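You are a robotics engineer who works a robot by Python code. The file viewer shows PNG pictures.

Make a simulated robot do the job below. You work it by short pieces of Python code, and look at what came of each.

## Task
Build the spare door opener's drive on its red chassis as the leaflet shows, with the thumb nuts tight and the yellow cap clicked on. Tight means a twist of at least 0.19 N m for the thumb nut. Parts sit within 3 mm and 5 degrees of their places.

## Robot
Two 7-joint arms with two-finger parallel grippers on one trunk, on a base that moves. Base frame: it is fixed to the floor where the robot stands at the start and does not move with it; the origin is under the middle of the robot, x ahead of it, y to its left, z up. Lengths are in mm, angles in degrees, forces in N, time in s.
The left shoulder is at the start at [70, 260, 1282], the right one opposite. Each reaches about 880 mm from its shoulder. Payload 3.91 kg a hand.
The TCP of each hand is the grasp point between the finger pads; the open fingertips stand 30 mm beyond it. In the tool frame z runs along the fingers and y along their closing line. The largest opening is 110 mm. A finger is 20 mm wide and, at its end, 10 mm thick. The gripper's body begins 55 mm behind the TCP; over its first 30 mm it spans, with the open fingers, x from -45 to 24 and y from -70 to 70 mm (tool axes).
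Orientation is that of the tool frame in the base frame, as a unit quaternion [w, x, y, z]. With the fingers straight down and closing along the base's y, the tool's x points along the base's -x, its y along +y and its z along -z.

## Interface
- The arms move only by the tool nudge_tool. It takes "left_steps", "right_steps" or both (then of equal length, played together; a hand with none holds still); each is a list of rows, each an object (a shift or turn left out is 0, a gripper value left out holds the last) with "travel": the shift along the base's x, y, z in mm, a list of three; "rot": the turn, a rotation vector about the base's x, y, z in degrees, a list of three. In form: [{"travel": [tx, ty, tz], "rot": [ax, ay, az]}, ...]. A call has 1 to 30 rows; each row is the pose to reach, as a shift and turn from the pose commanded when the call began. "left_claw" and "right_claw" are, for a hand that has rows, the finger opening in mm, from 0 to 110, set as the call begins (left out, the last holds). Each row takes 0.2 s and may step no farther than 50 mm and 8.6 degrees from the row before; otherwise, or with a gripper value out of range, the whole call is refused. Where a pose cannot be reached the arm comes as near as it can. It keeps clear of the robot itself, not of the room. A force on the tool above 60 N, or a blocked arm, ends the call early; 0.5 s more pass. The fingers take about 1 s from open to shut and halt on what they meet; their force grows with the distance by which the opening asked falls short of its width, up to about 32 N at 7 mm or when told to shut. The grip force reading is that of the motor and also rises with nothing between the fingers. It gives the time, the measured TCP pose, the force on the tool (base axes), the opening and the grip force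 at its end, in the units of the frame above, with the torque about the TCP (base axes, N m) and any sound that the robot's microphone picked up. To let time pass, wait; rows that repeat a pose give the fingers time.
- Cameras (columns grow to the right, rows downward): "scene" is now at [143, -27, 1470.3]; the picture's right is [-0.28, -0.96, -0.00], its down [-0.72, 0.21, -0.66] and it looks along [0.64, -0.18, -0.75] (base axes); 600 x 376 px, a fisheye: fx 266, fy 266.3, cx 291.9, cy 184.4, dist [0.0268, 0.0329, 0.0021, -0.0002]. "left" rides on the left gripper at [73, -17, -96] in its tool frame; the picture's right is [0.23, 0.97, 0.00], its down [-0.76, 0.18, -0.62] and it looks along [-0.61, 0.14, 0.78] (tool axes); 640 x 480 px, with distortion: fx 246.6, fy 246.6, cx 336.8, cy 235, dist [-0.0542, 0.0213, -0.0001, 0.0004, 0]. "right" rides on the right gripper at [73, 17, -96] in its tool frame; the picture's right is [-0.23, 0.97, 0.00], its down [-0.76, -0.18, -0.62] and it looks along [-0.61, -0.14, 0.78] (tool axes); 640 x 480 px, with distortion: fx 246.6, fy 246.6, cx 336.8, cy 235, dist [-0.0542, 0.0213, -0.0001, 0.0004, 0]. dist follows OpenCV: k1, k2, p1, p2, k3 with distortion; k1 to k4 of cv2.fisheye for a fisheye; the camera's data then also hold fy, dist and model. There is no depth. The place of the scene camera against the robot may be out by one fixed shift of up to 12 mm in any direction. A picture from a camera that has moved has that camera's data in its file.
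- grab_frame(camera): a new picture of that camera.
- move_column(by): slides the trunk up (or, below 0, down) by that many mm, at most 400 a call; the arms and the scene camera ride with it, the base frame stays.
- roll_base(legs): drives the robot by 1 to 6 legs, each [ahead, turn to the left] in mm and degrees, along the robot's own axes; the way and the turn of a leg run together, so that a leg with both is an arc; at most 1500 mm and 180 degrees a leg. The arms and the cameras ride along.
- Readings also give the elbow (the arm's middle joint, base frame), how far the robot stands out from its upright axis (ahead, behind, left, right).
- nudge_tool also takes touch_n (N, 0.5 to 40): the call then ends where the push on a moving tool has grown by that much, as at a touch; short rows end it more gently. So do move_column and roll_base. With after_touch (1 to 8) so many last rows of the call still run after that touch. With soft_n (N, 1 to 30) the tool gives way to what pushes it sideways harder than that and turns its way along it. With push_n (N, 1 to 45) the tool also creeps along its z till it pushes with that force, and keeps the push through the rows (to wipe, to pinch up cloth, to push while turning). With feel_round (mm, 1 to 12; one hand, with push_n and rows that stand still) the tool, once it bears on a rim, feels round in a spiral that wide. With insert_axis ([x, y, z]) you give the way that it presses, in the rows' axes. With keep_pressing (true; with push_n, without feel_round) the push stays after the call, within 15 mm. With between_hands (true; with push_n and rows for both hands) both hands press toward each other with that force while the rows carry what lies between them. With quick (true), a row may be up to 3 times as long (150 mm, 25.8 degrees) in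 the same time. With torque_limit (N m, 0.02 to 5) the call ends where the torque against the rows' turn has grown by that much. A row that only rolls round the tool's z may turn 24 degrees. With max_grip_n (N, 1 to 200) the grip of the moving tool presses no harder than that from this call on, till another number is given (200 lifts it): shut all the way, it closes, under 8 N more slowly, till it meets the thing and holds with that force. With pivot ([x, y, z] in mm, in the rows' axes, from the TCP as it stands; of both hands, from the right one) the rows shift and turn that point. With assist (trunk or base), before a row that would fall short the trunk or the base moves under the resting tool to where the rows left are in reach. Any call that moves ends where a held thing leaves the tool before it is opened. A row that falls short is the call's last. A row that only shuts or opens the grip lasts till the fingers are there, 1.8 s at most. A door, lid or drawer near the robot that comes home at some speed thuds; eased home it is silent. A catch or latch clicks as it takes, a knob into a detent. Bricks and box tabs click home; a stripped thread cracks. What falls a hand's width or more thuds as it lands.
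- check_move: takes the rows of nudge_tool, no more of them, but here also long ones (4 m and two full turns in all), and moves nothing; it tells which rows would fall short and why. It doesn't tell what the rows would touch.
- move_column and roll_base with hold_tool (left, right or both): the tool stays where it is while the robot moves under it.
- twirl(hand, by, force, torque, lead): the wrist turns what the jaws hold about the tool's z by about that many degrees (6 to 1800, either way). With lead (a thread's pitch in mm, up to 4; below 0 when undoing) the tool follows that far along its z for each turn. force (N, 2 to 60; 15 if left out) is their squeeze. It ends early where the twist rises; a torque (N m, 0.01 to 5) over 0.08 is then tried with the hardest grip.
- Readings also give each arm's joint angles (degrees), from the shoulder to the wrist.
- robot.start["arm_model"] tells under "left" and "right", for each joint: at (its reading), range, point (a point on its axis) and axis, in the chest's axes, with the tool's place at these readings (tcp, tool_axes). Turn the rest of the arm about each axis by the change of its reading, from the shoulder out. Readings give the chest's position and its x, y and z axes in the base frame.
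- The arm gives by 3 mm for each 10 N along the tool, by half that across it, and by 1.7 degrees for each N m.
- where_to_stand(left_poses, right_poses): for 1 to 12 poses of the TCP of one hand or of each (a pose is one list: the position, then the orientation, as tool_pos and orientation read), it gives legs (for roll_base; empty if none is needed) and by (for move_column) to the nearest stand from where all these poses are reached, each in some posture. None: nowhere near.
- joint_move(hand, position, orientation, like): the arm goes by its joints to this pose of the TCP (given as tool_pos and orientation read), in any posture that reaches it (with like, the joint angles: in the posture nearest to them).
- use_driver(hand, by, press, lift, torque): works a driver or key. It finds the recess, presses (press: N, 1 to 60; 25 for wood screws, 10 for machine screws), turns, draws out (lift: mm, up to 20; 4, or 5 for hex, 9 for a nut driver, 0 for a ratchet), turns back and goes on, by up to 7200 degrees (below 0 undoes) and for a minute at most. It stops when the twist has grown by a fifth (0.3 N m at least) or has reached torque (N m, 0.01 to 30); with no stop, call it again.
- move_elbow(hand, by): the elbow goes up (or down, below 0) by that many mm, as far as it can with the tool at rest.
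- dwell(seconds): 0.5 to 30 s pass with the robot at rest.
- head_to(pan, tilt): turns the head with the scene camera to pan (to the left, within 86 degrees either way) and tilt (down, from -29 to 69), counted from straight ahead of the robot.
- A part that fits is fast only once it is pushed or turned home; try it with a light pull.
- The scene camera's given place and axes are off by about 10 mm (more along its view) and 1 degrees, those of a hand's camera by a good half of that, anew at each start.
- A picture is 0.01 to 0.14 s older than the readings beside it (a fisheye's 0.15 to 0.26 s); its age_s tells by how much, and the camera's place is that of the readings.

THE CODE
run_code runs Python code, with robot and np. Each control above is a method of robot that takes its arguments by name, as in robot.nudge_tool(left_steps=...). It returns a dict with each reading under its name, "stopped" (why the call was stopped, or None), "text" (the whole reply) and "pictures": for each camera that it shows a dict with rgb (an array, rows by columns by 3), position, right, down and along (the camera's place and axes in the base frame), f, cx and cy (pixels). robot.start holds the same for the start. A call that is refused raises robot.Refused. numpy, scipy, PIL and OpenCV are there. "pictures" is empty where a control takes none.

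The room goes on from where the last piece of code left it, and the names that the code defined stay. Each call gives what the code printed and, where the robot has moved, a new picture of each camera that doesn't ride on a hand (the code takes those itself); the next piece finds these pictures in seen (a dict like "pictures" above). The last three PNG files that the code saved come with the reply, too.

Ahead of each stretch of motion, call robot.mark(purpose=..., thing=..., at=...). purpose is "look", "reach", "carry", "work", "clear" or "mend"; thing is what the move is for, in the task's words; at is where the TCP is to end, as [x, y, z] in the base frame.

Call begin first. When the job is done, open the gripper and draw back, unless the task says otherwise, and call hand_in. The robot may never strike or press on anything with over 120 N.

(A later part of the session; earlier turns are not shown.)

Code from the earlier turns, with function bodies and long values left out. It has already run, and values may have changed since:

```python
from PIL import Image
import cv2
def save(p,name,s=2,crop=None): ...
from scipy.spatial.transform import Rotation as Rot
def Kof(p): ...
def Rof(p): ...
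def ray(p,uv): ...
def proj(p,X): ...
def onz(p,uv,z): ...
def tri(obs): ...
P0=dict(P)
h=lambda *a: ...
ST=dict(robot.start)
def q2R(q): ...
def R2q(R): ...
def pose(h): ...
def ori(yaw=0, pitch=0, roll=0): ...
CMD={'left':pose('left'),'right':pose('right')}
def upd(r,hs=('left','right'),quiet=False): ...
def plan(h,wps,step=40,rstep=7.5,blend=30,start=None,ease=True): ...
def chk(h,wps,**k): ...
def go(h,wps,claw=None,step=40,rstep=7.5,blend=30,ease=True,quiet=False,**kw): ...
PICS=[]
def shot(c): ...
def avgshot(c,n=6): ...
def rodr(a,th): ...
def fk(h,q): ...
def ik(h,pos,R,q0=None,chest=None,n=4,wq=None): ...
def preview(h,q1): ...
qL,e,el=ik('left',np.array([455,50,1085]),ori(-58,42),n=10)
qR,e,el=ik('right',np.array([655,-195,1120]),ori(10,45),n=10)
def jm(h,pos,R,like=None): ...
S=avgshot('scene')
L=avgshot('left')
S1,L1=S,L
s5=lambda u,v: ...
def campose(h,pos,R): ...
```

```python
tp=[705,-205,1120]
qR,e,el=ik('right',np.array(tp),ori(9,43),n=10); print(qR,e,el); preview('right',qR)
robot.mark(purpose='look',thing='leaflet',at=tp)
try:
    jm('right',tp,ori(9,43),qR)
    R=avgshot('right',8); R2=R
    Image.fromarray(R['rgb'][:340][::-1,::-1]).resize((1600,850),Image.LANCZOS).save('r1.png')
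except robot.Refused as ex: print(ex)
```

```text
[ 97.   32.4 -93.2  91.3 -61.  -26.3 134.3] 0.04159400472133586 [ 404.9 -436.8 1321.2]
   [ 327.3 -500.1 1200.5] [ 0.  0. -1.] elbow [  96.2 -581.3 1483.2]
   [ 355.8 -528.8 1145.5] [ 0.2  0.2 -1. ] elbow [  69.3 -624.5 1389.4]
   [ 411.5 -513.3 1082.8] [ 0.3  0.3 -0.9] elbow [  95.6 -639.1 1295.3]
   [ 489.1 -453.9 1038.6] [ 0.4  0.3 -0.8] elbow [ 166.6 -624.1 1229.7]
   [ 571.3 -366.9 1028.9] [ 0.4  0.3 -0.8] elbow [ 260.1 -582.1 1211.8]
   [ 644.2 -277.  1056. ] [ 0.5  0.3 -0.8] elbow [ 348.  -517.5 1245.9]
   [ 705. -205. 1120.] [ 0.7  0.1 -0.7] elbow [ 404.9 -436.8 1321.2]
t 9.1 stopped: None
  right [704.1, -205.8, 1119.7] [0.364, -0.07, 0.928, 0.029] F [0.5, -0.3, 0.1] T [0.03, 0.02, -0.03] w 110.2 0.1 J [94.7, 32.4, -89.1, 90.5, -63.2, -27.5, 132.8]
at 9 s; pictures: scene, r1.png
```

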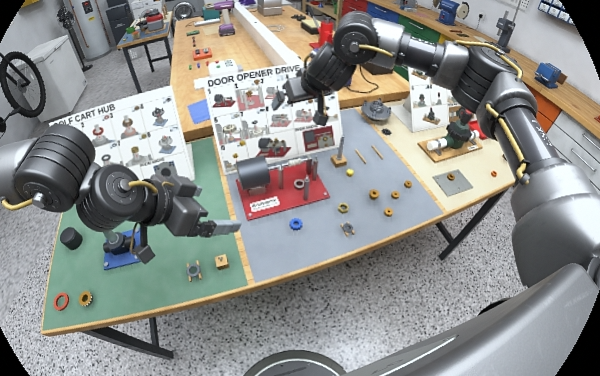

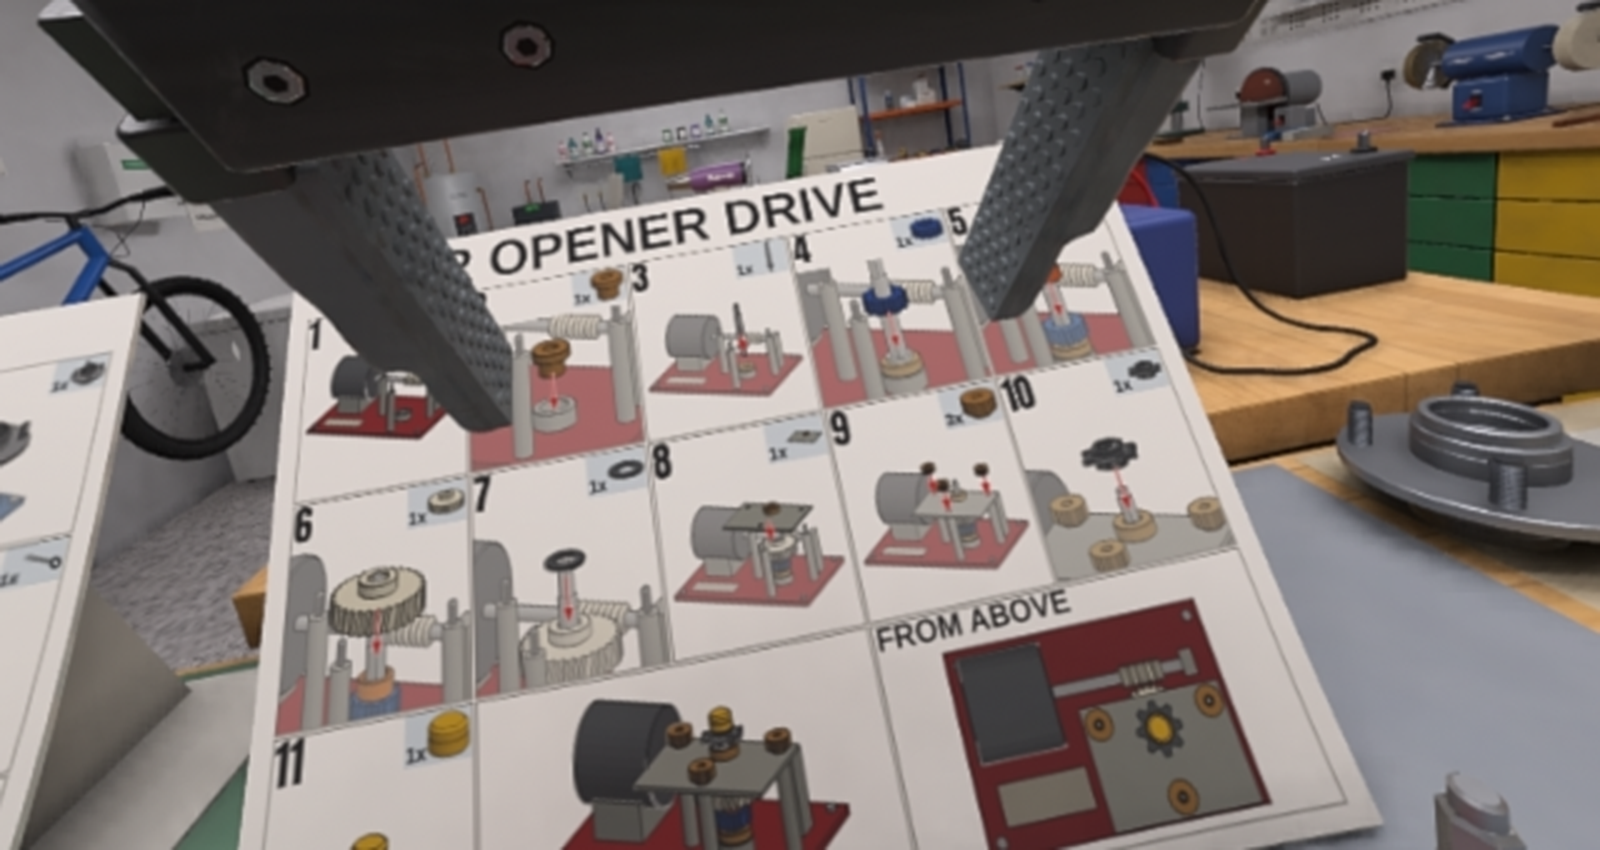

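```python
R2=avgshot('right',12)
F=Image.fromarray(R2['rgb'][:340][::-1,::-1])
def cr(b,s): 
    im=F.crop([int(x/2.5) for x in b]); return im.resize((im.width*s,im.height*s),Image.BICUBIC)
cr((460,190,1180,480),6).save('a.png'); cr((270,420,870,750),7).save('b.png'); cr((820,340,1320,850),6).save('c.png')
```

```text
at 9 s; pictures: a.png, b.png, c.png
```

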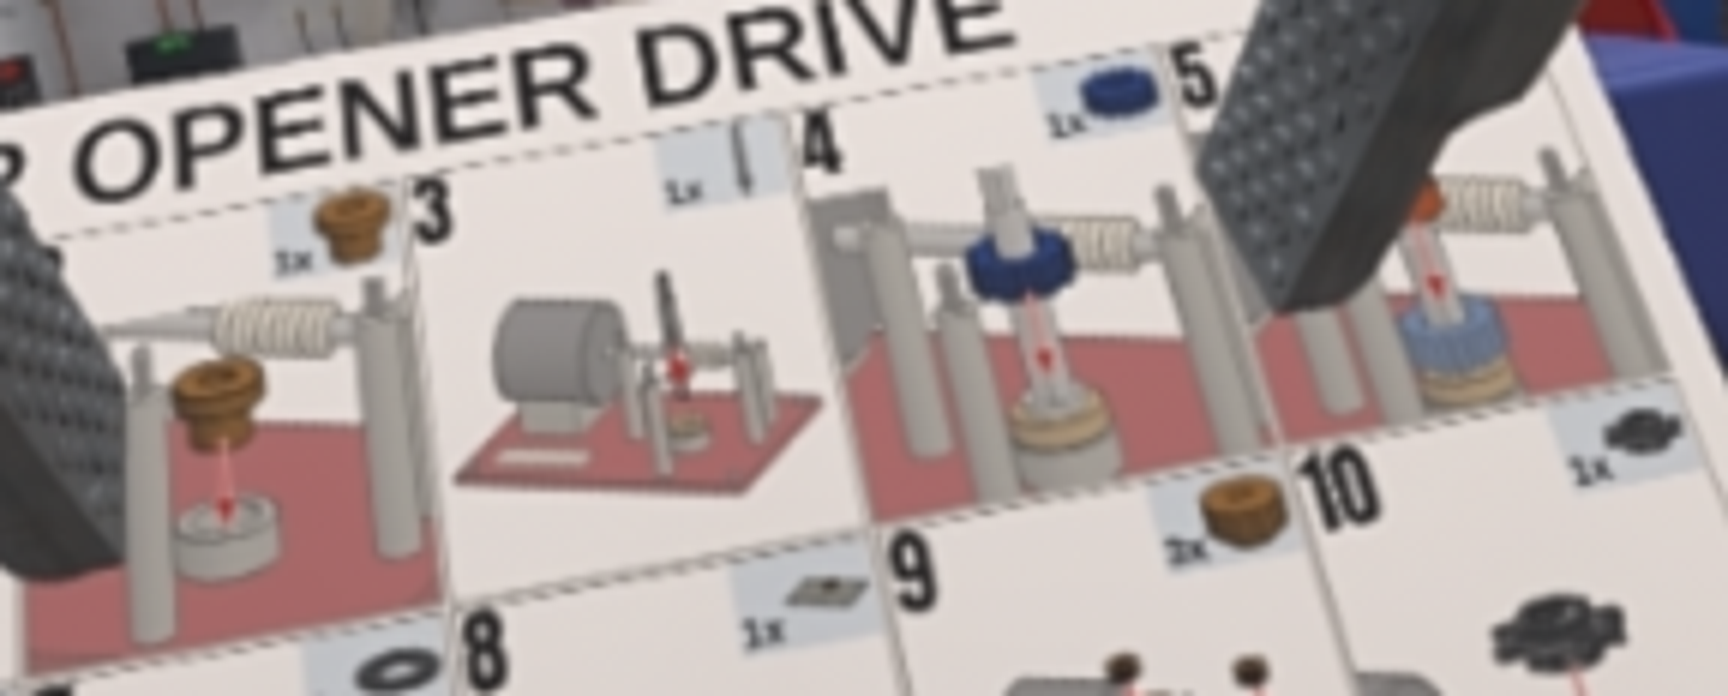

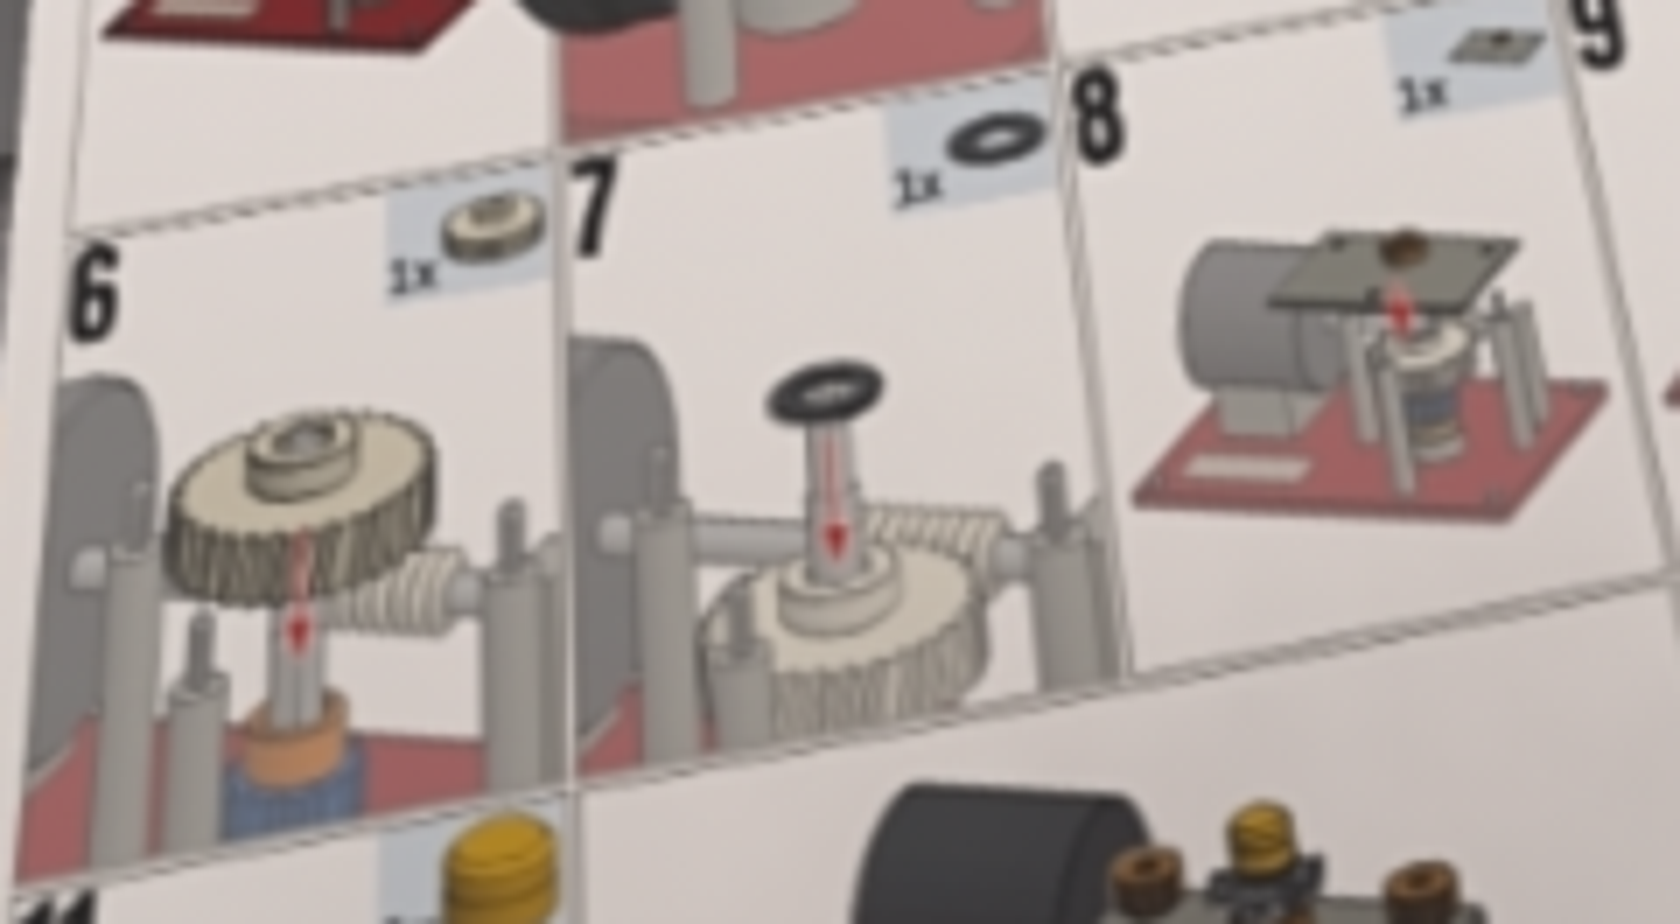

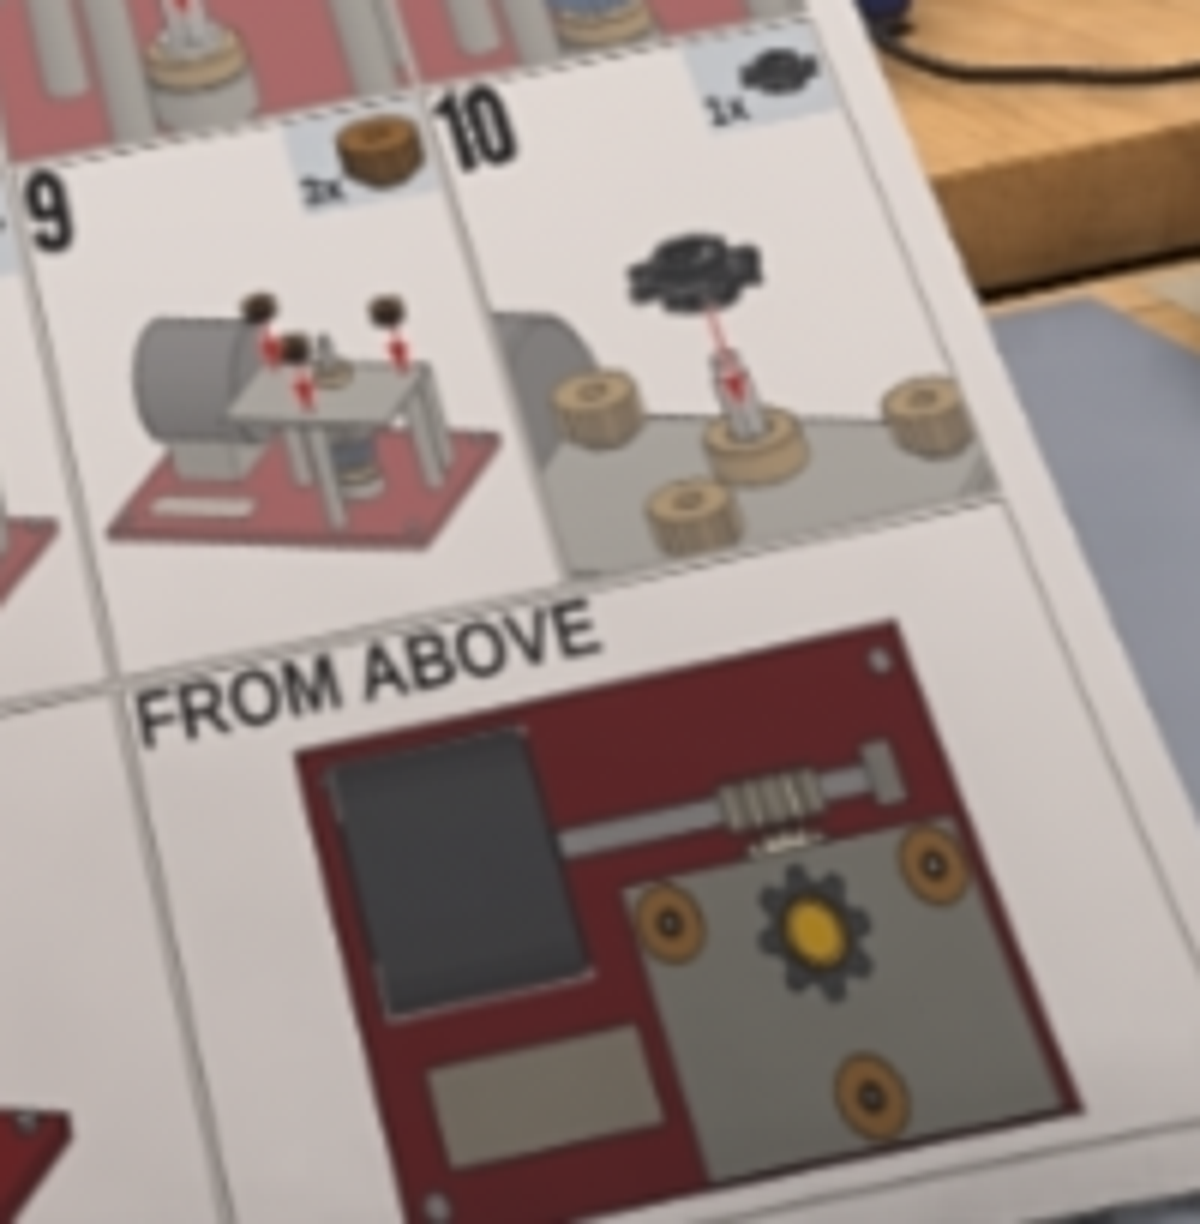

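```python
from PIL import ImageDraw
def zoom(p,c,r=40,s=10,marks=(),curves=(),grid=10,gain=1.0,gamma=1.0):
    rx,ry=(r,r) if np.isscalar(r) else r
    x0,y0=int(round(c[0]-rx)),int(round(c[1]-ry))
    a=(np.clip((p['rgb']/255.)**gamma*gain,0,1)*255).astype(np.uint8)
    im=Image.fromarray(a).crop((x0,y0,x0+2*rx,y0+2*ry)).resize((2*rx*s,2*ry*s),Image.BICUBIC); d=ImageDraw.Draw(im)
    T=lambda u:((u[0]-x0+.5)*s,(u[1]-y0+.5)*s)
    for x in range(-(-x0//grid)*grid,x0+2*rx,grid):
        X=T((x,0))[0]; d.line([X,0,X,8],fill='yellow'); d.text((X+2,8),str(x),fill='yellow',stroke_width=1,stroke_fill='black')
        for y in range(-(-y0//grid)*grid,y0+2*ry,grid):
            Y=T((0,y))[1]; d.ellipse([X-1,Y-1,X+1,Y+1],fill='cyan')
    for y in range(-(-y0//grid)*grid,y0+2*ry,grid):
        Y=T((0,y))[1]; d.line([0,Y,8,Y],fill='yellow'); d.text((10,Y-5),str(y),fill='yellow',stroke_width=1,stroke_fill='black')
    for m in marks:
        X,Y=T(m); d.line([X-5,Y,X+5,Y],fill='lime'); d.line([X,Y-5,X,Y+5],fill='lime')
    for i,cv in enumerate(curves): d.line([T(u) for u in cv],fill=['lime','magenta','red','cyan','yellow'][i%5])
    return im
def tile(ims,name,cols=None):
    cols=cols or len(ims); w=max(i.width for i in ims); hh=max(i.height for i in ims); rows=-(-len(ims)//cols)
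    o=Image.new('RGB',(cols*w,rows*hh))
    for k,i in enumerate(ims): o.paste(i,((k%cols)*w,(k//cols)*hh))
    o.save(name)
for c in P0:
    P0[c]['cam']=c; P0[c]['poses']={h_:(np.array(robot.start[h_+'_tool_pos']),q2R(robot.start[h_+'_orientation'])) for h_ in('left','right')}
def tool2base(p,X,h=None):
    t,R=p['poses'][h or p['cam']]; return t+R.apply(X)
ims=[]
for p in (P0['right'],R2):
  for sg in(-1,1):
    box=tool2base(p,np.array([[10,sg*55,30],[10,sg*65,30],[-10,sg*65,30],[-10,sg*55,30],[10,sg*55,30],[10,sg*55,0],[-10,sg*55,0],[-10,sg*55,30]],float))
    uv=proj(p,box); ims.append(zoom(p,uv[0]+[0,15],40,8,curves=[uv],gamma=.7))
tile(ims,'a.png',2)
```

```text
at 9 s; pictures: a.png
```

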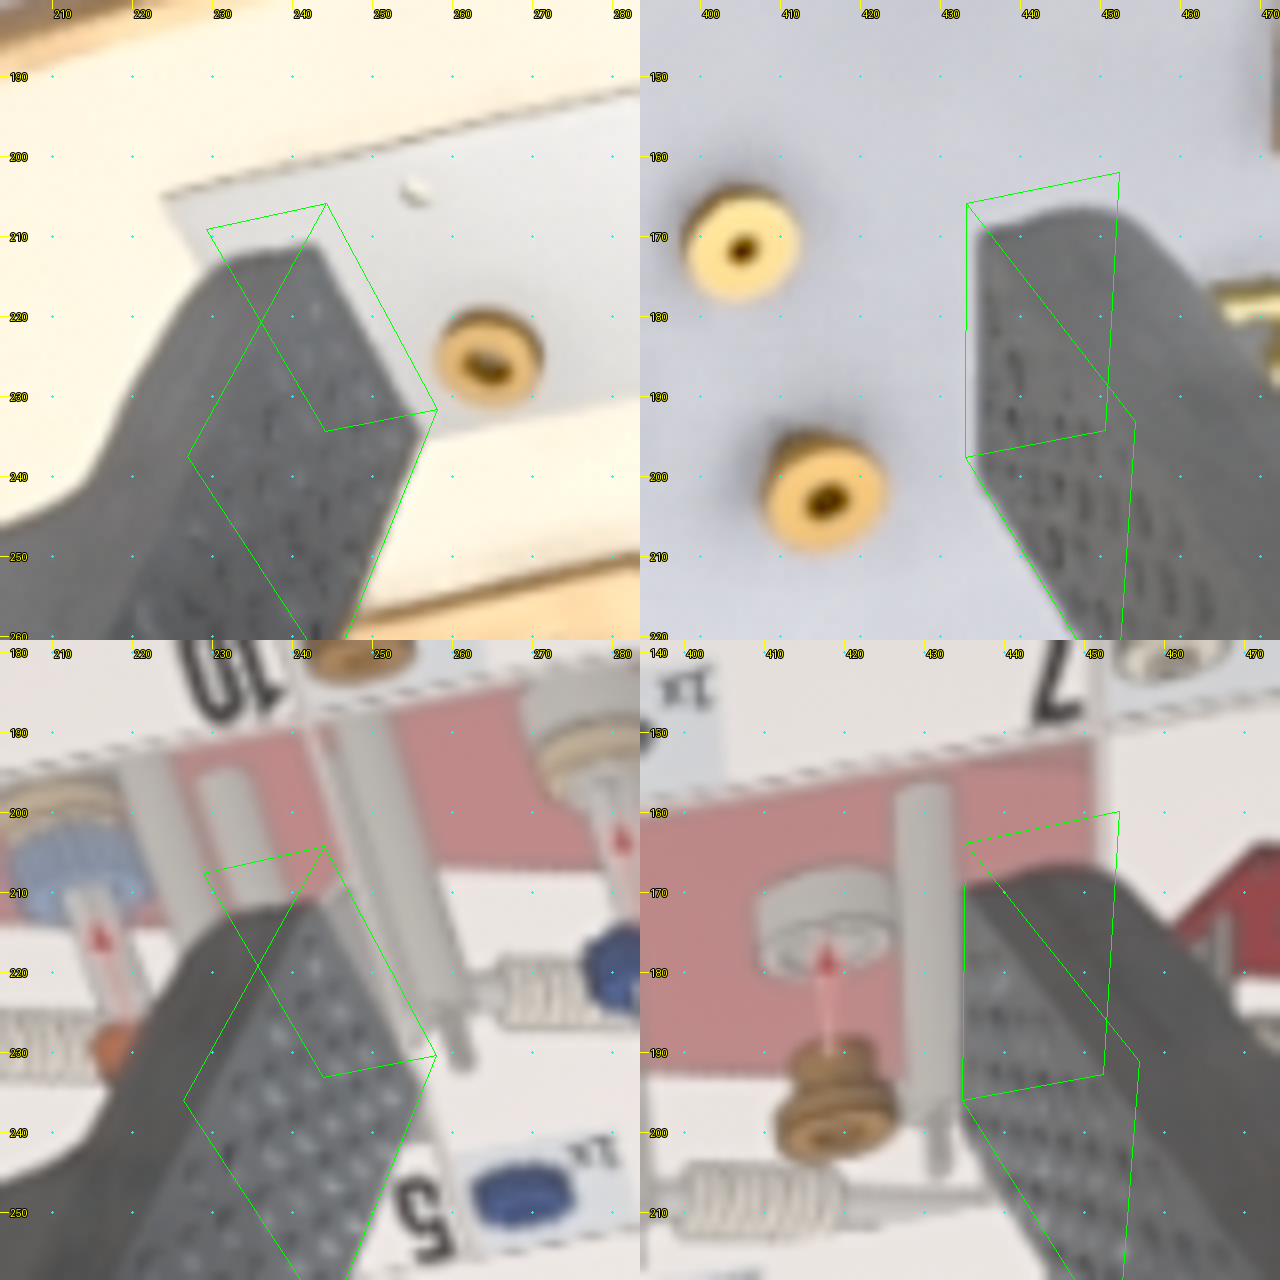

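```python
np.set_printoptions(precision=2,suppress=True,linewidth=150)
def camtool(p):
    t,R=p['poses'][p['cam']]; return R.inv().apply(p['position']-t), R.inv()*Rot.from_matrix(Rof(p))
for p in [P0['right'],PICS[2],R2,shot('right'),P0['left'],L1,shot('left')]:
    a,b=camtool(p); print(p['cam'],p['position'],a,b.as_rotvec(degrees=True))
r=robot.grab_frame(camera='right'); print(r['text'],r['taken'])
for h_ in('left','right'):
    p_,R_,_=fk(h_,ST[h_+'_joint angles']); print(p_@np.array(ST['chest axes'])+ST['chest position'],ST[h_+'_tool_pos'])
print(ST['text'])
```

```text
right [ 253.  -483.3 1296.3] [ 72.71  16.3  -95.45] [-27.37 -34.38  98.81]
right [ 586.2 -208.1 1140.4] [ 71.66  15.6  -94.64] [-27.47 -34.49  98.74]
right [ 586.2 -208.1 1140.4] [ 71.66  15.6  -94.64] [-27.47 -34.49  98.74]
right [ 586.2 -208.1 1140.4] [ 71.66  15.6  -94.64] [-27.47 -34.49  98.74]
left [ 242.6  -41.1 1309.7] [ 73.2  -18.19 -95.96] [-32.71 -25.76  73.78]
left [ 378.6  141.9 1107. ] [ 74.28 -15.86 -95.61] [-32.54 -25.63  73.78]
left [ 378.7  141.8 1107. ] [ 74.61 -15.55 -95.39] [-32.64 -25.89  73.88]
taken 
[ 455.43   49.61 1084.81] [454.9, 48.9, 1085.3]
[ 706.29 -205.83 1119.57] [704.1, -205.8, 1119.7]
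time_s: 9.1
left_tool_pos: [454.9, 48.9, 1085.3]
left_orientation: [0.311, 0.454, 0.817, -0.172]
left_contact_force: [0.4, 0.0, 0.7]
left_wrist_torque: [0.05, 0.0, -0.03]
left_grip_width: 109.9
left_grip_force: 0.1
left_joint angles: [94.7, 31.6, -94.3, 132.8, -53.3, -25.6, 125.8]
left_elbow: [407.1, 429.8, 1308.4]
right_tool_pos: [704.1, -205.8, 1119.7]
right_orientation: [0.364, -0.07, 0.928, 0.029]
right_contact_force: [0.5, -0.3, 0.1]
right_wrist_torque: [0.03, 0.02, -0.03]
right_grip_width: 110.2
right_grip_force: 0.1
right_joint angles: [94.7, 32.4, -89.1, 90.5, -63.2, -27.5, 132.8]
right_elbow: [407.5, -435.8, 1310.8]
trunk travel left (down, up): [-792.0, 148.0]
robot x, y, heading: [1.0, 2.5, -0.1]
stands out: [742.0, 284.0, 496.0, 506.0]
chest position: [1.0, -0.7, 1281.9]
chest axes: [[1.0, -0.0001, -0.0002], [0.0001, 1.0, 0.0002], [0.0002, -0.0002, 1.0]]
head pan, tilt: [-16.0, 48.3]
at 9 s; pictures: none, as the robot has not moved
```

```python
R0=P0['right'];S0=P0['scene'];L0=P0['left']
tile([zoom(R0,(169,228),25,10),zoom(R0,(341,296),25,10),zoom(R0,(481,149),25,10),zoom(R0,(549,162),25,10),zoom(S0,(108,216),25,10),zoom(L0,(404,187),25,10)],'a.png',3)
tile([zoom(S1,(443,92),45,10)],'b.png')
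print('orange',tri([(R0,(169,228)),(S0,h(988,347))]), 'white',onz(S0,(108,215),875),'washer2',onz(L0,(404,187),865))
print('bush',tri([(L0,h(263,352)),(R0,(416,203))]))
```

```text
orange (array([ 480.37, -901.48,  886.12]), [array([1.8, 3.4]), array([1. , 1.9])]) white [688.19 416.02 875.  ] washer2 [438.07 143.38 865.  ]
bush (array([ 533.46, -386.94,  873.5 ]), [array([-0.3,  1.8]), array([-0.3, -1.7])])
at 9 s; pictures: a.png, b.png
```

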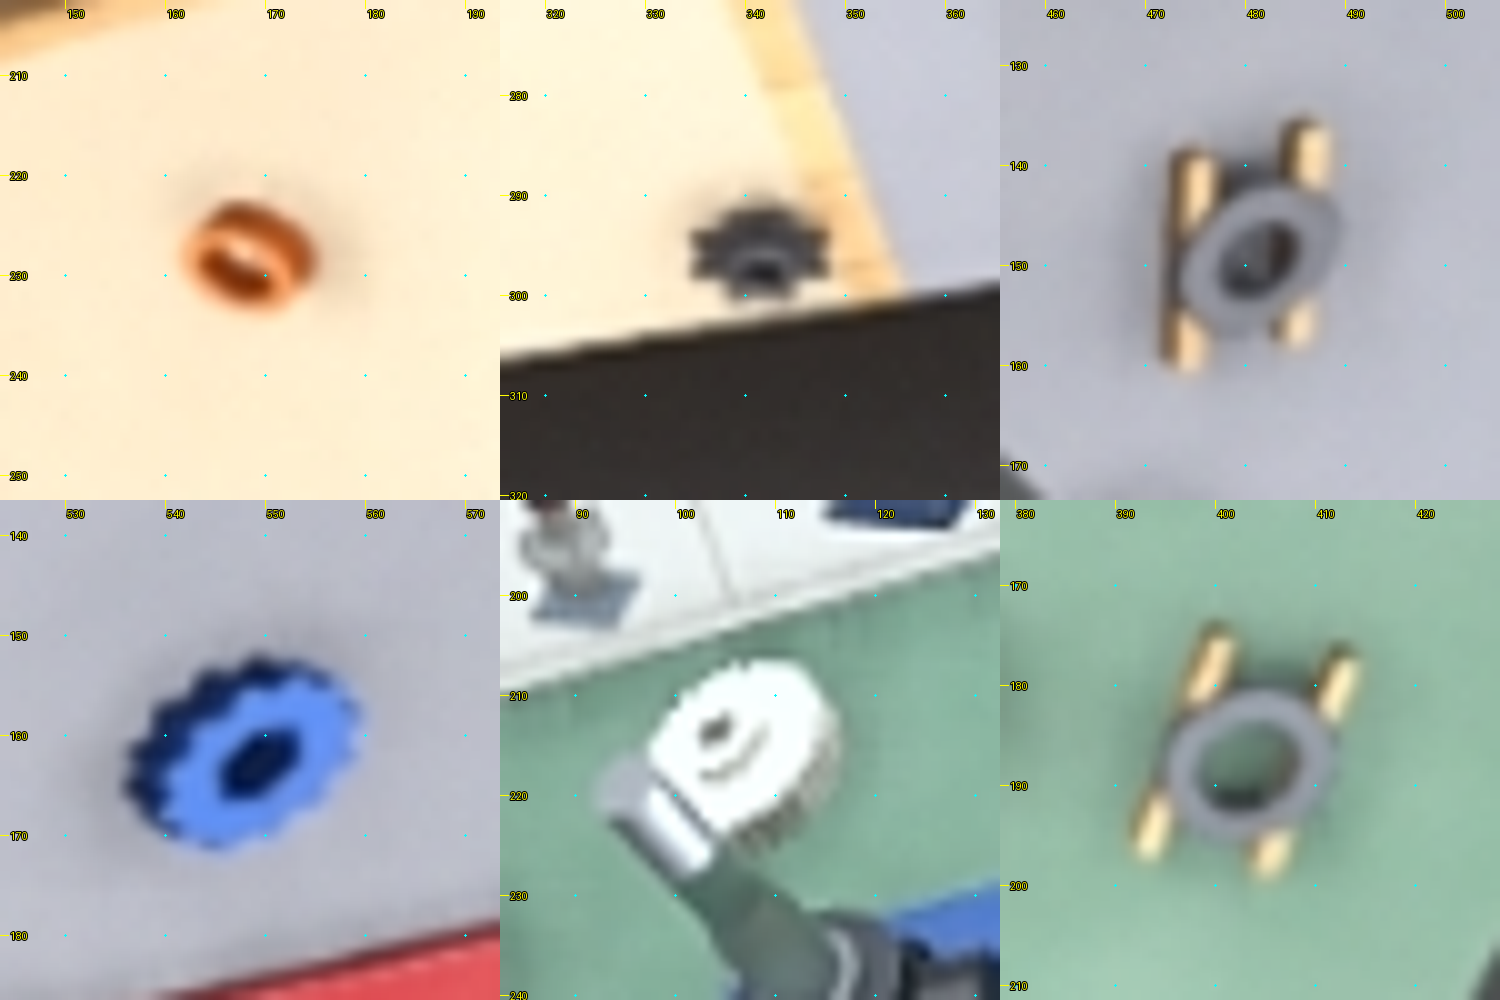

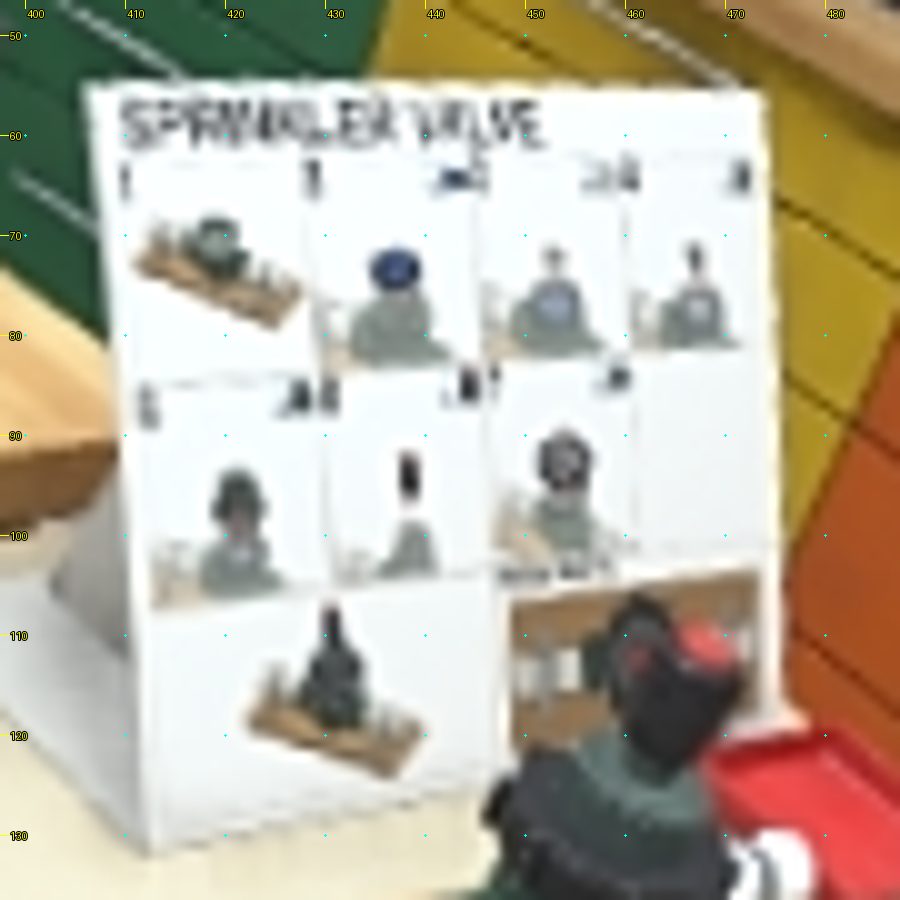

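```python
tp=[529,-386,965]
w=[([600,-310,1060],ori(12,15)),(tp,ori(15))]
chk('right',w)
robot.mark(purpose='reach',thing='bronze bush',at=[529,-386,900])
go('right',w,claw=44,blend=60)
R3=avgshot('right'); save(R3,'a.png',2,(0,0,640,400))
```

```text
9 rows: every row is in reach
t 11.3 stopped: None
  right [529.1, -386.1, 964.8] [-0.001, -0.131, 0.991, -0.001] F [0.2, 0.0, -0.2] T [0.02, 0.01, -0.03] w 44.4 0.0 J [97.9, 46.8, -115.0, 94.1, -70.6, 4.0, 121.8]
   | right joints allow a turn about the tool's z of: [50.0, -300.0]
at 11 s; pictures: scene, a.png
```

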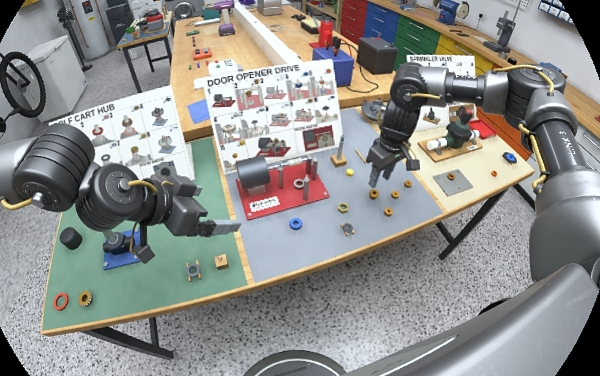

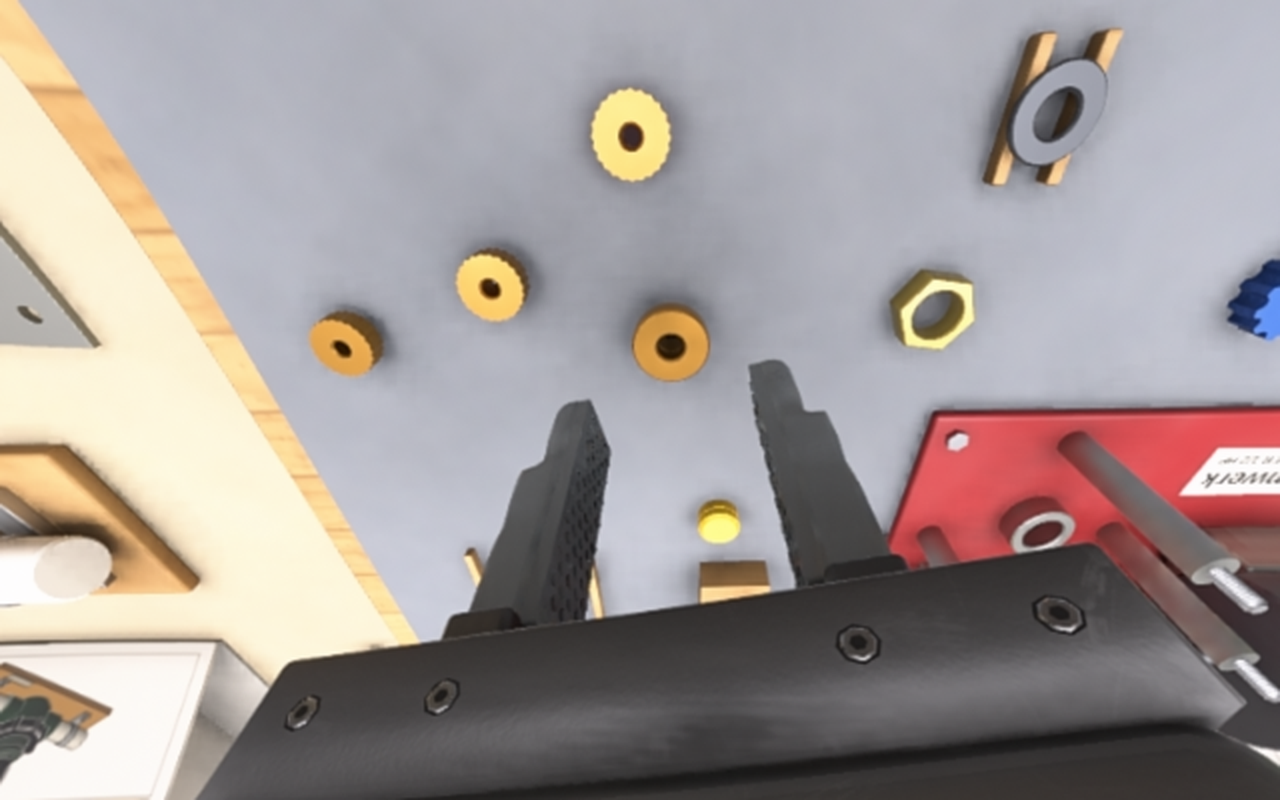

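```python
tile([zoom(R3,c,24,8) for c in [(315,67),(245,143),(171,173),(335,172),(529,55),(466,156),(478,220),(521,266),(359,261),(297,213),(378,192),(618,296)]],'a.png',4)
tile([zoom(R0,c,12,14,grid=5) for c in [(405,171),(380,199),(350,216),(416,202),(481,149),(429,238),(603,179),(264,226),(290,224),(540,226),(563,246),(255,204)]],'b.png',4)
tile([zoom(L1,c,12,14,grid=5) for c in [(215,141),(247,155),(231,111),(263,133),(296,168),(391,82),(340,149),(310,178),(299,94),(300,141),(446,134),(322,192)]],'c.png',4)
```

```text
at 11 s; pictures: a.png, b.png, c.png
```

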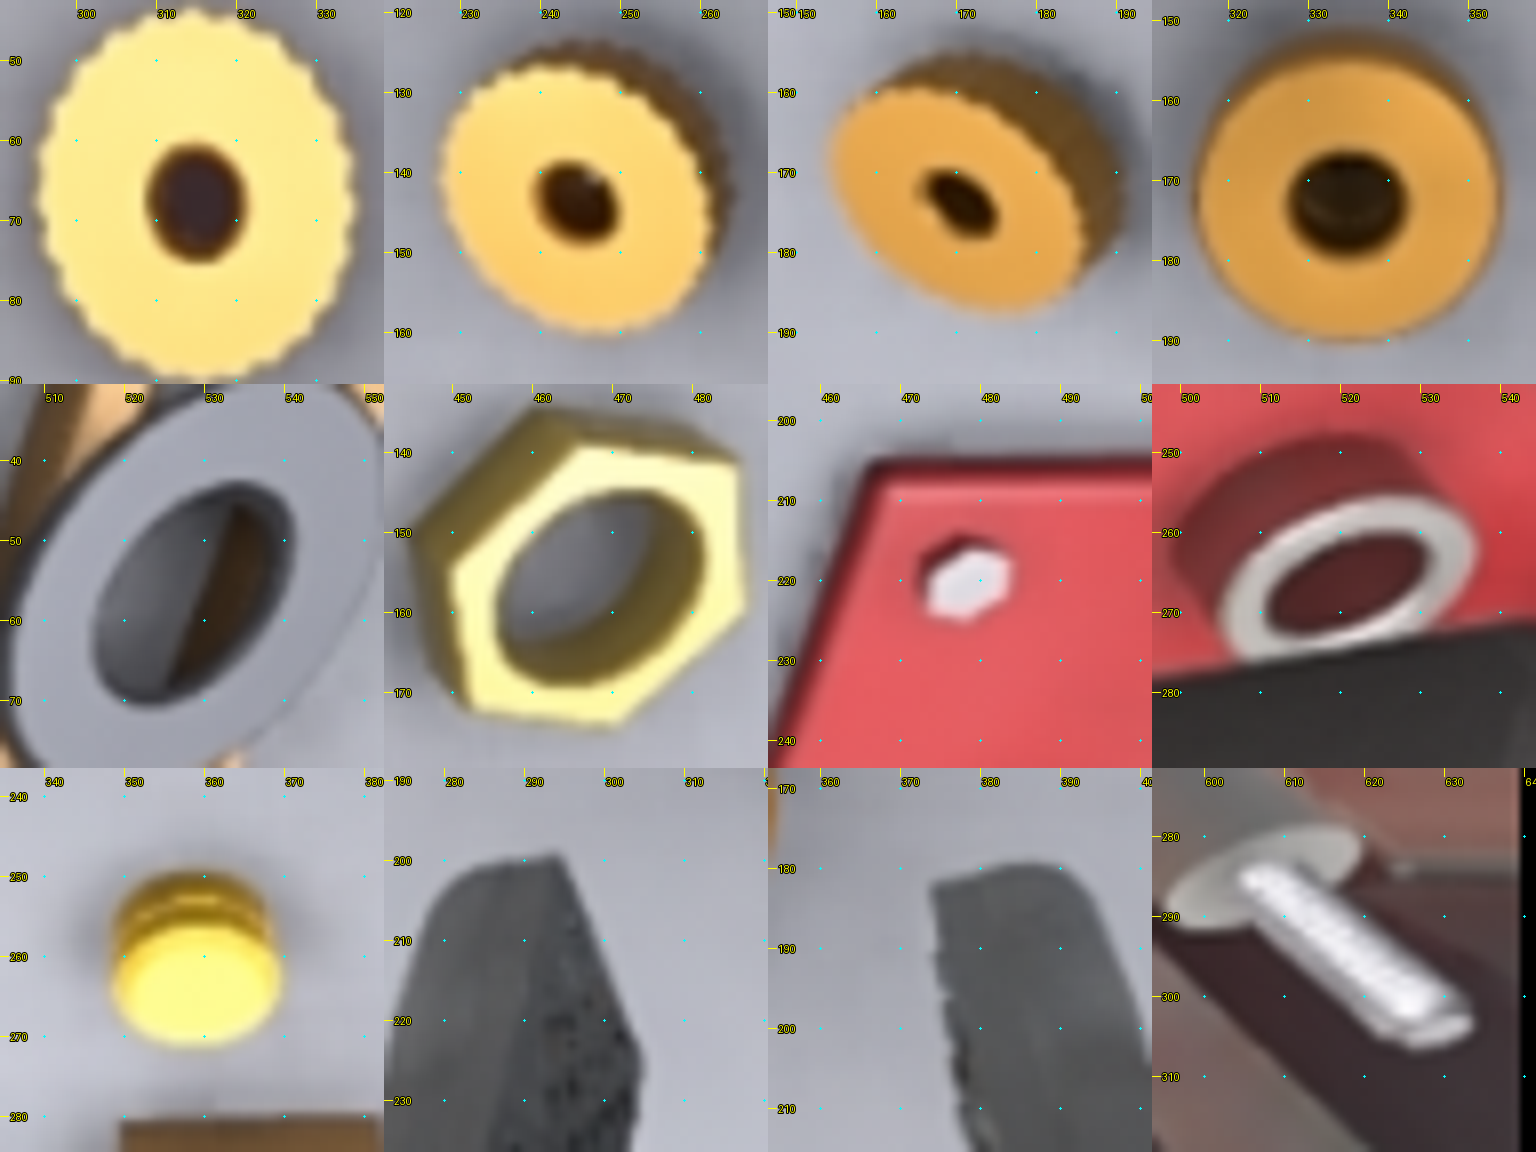

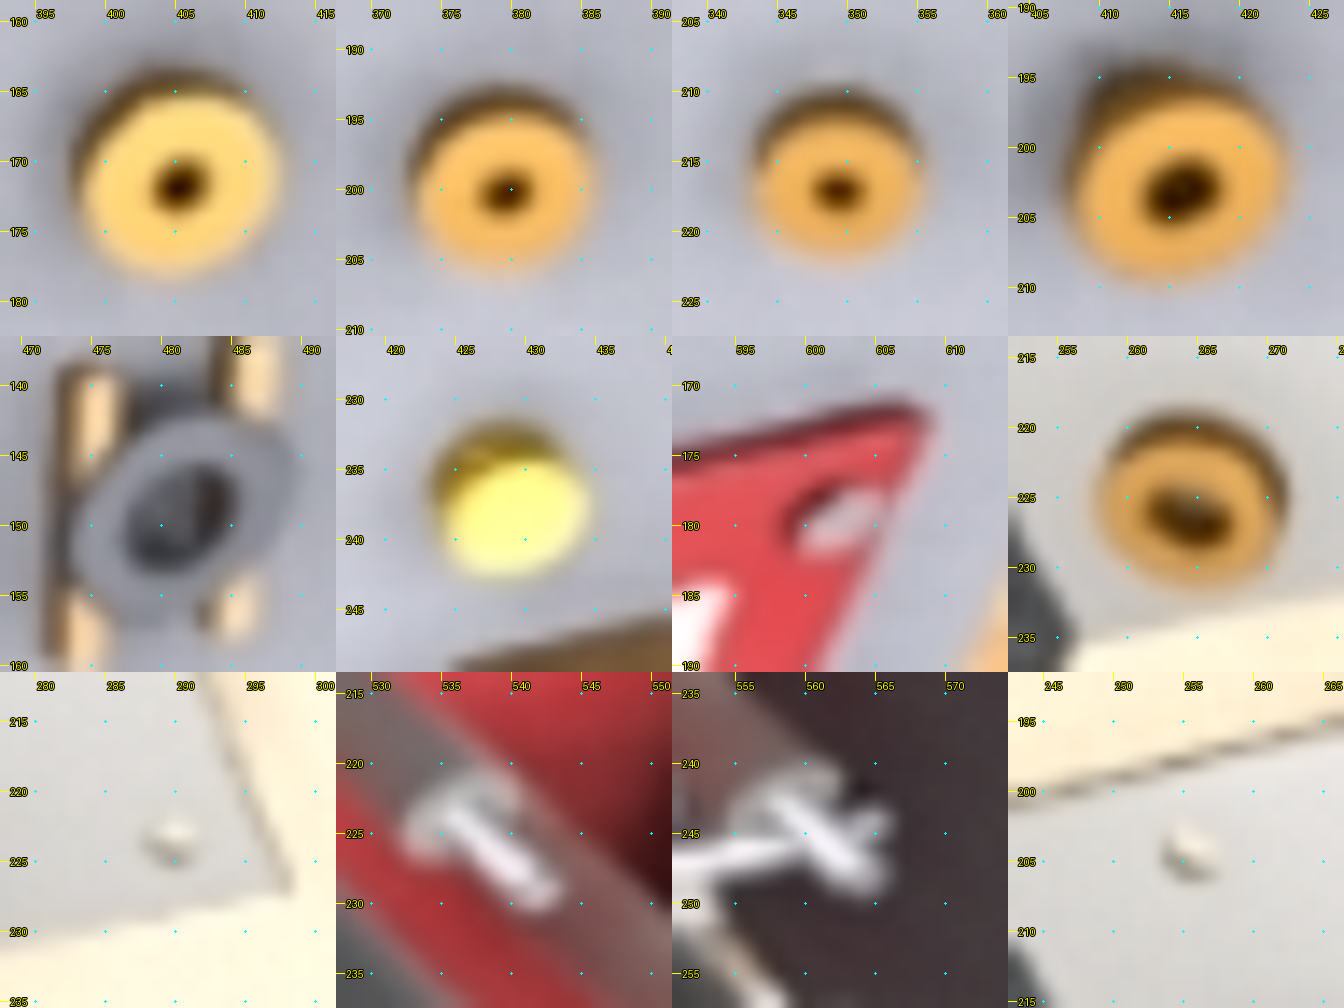

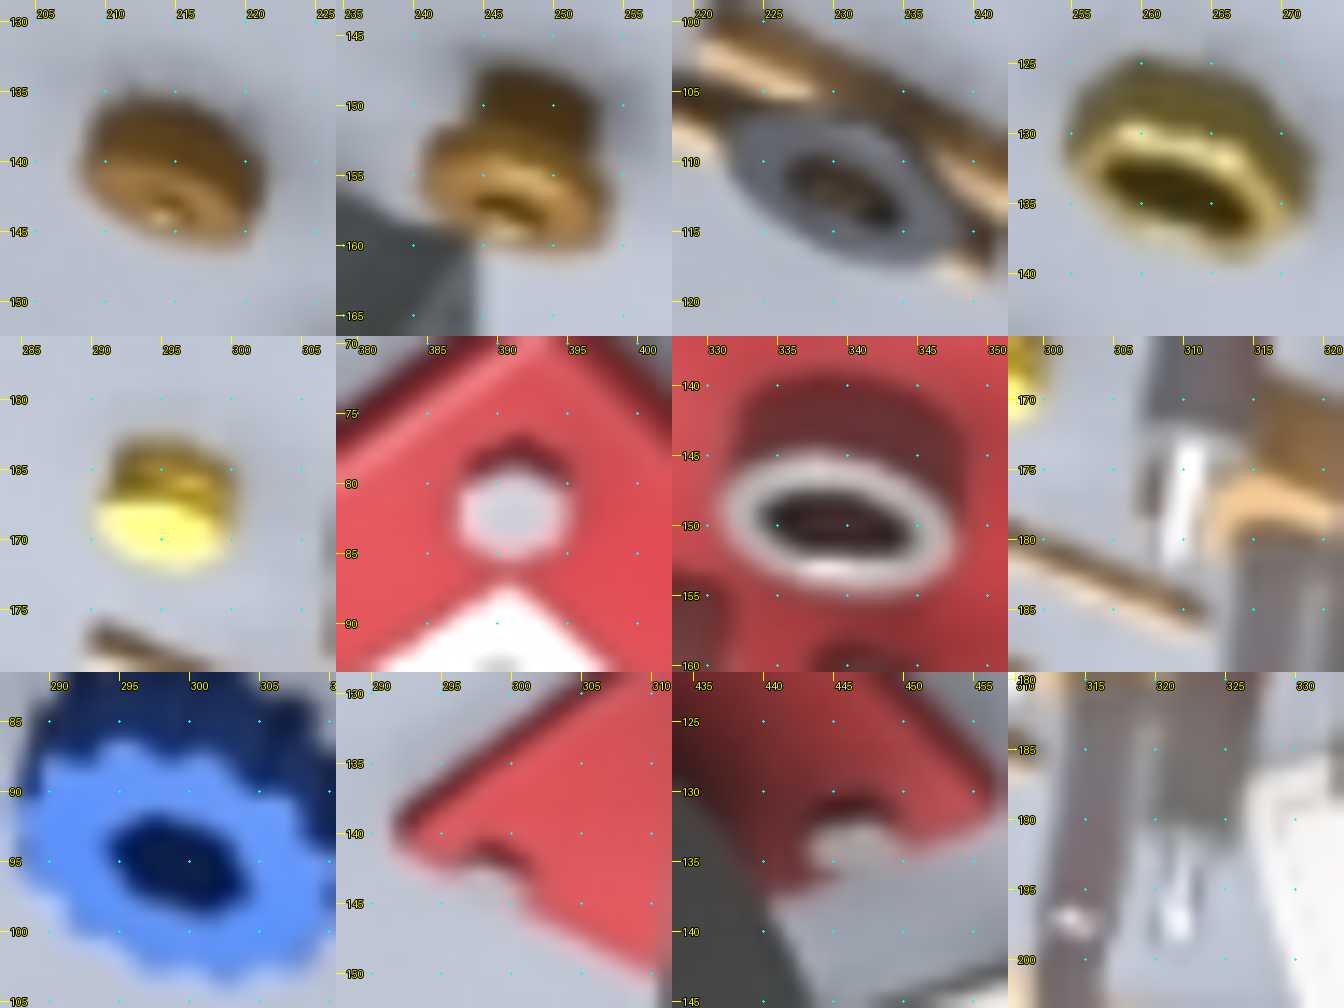

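```python
tile([zoom(L0,c,12,14,grid=5) for c in [(114,138),(92,158),(59,164),(131,176),(191,148),(260,187),(310,222),(235,233)]],'a.png',4)
tile([zoom(S1,c,12,14,grid=5) for c in [(388,211),(395,194),(408,183),(374,193),(347,228),(343,207),(295,223),(299,183),(250,214),(325,193),(349,172),(451,176)]],'b.png',4)
# automatic matches between hand-camera views
sift=cv2.SIFT_create(4000,contrastThreshold=0.02)
def feats(p):
    g=cv2.resize(cv2.cvtColor(p['rgb'],cv2.COLOR_RGB2GRAY),None,fx=2,fy=2,interpolation=cv2.INTER_CUBIC)
    k,d=sift.detectAndCompute(g,None); return (np.array([x.pt for x in k])-.25+.5)/2-.5,d
def match(a,b,tol=8):
    (ka,da),(kb,db)=feats(a),feats(b); out=[]
    for m,n in cv2.BFMatcher().knnMatch(da,db,k=2):
        if m.distance<.7*n.distance:
            X,res=tri([(a,ka[m.queryIdx]),(b,kb[m.trainIdx])])
            if np.abs(res).max()<tol and (X-a['position'])@a['along']>50: out.append((ka[m.queryIdx],kb[m.trainIdx],X))
    return out
MM={}
for n,(a,b) in {'S1R2':(S1,R2),'L1R2':(L1,R2),'L0R0':(L0,R0),'S1L0':(S1,L0),'S1R0':(S1,R0),'S1L1':(S1,L1)}.items():
    MM[n]=(a,b,match(a,b)); print(n,len(MM[n][2]))
```

```text
S1R2 68
L1R2 55
L0R0 200
S1L0 156
S1R0 159
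S1L1 49
at 11 s; pictures: a.png, b.png
```

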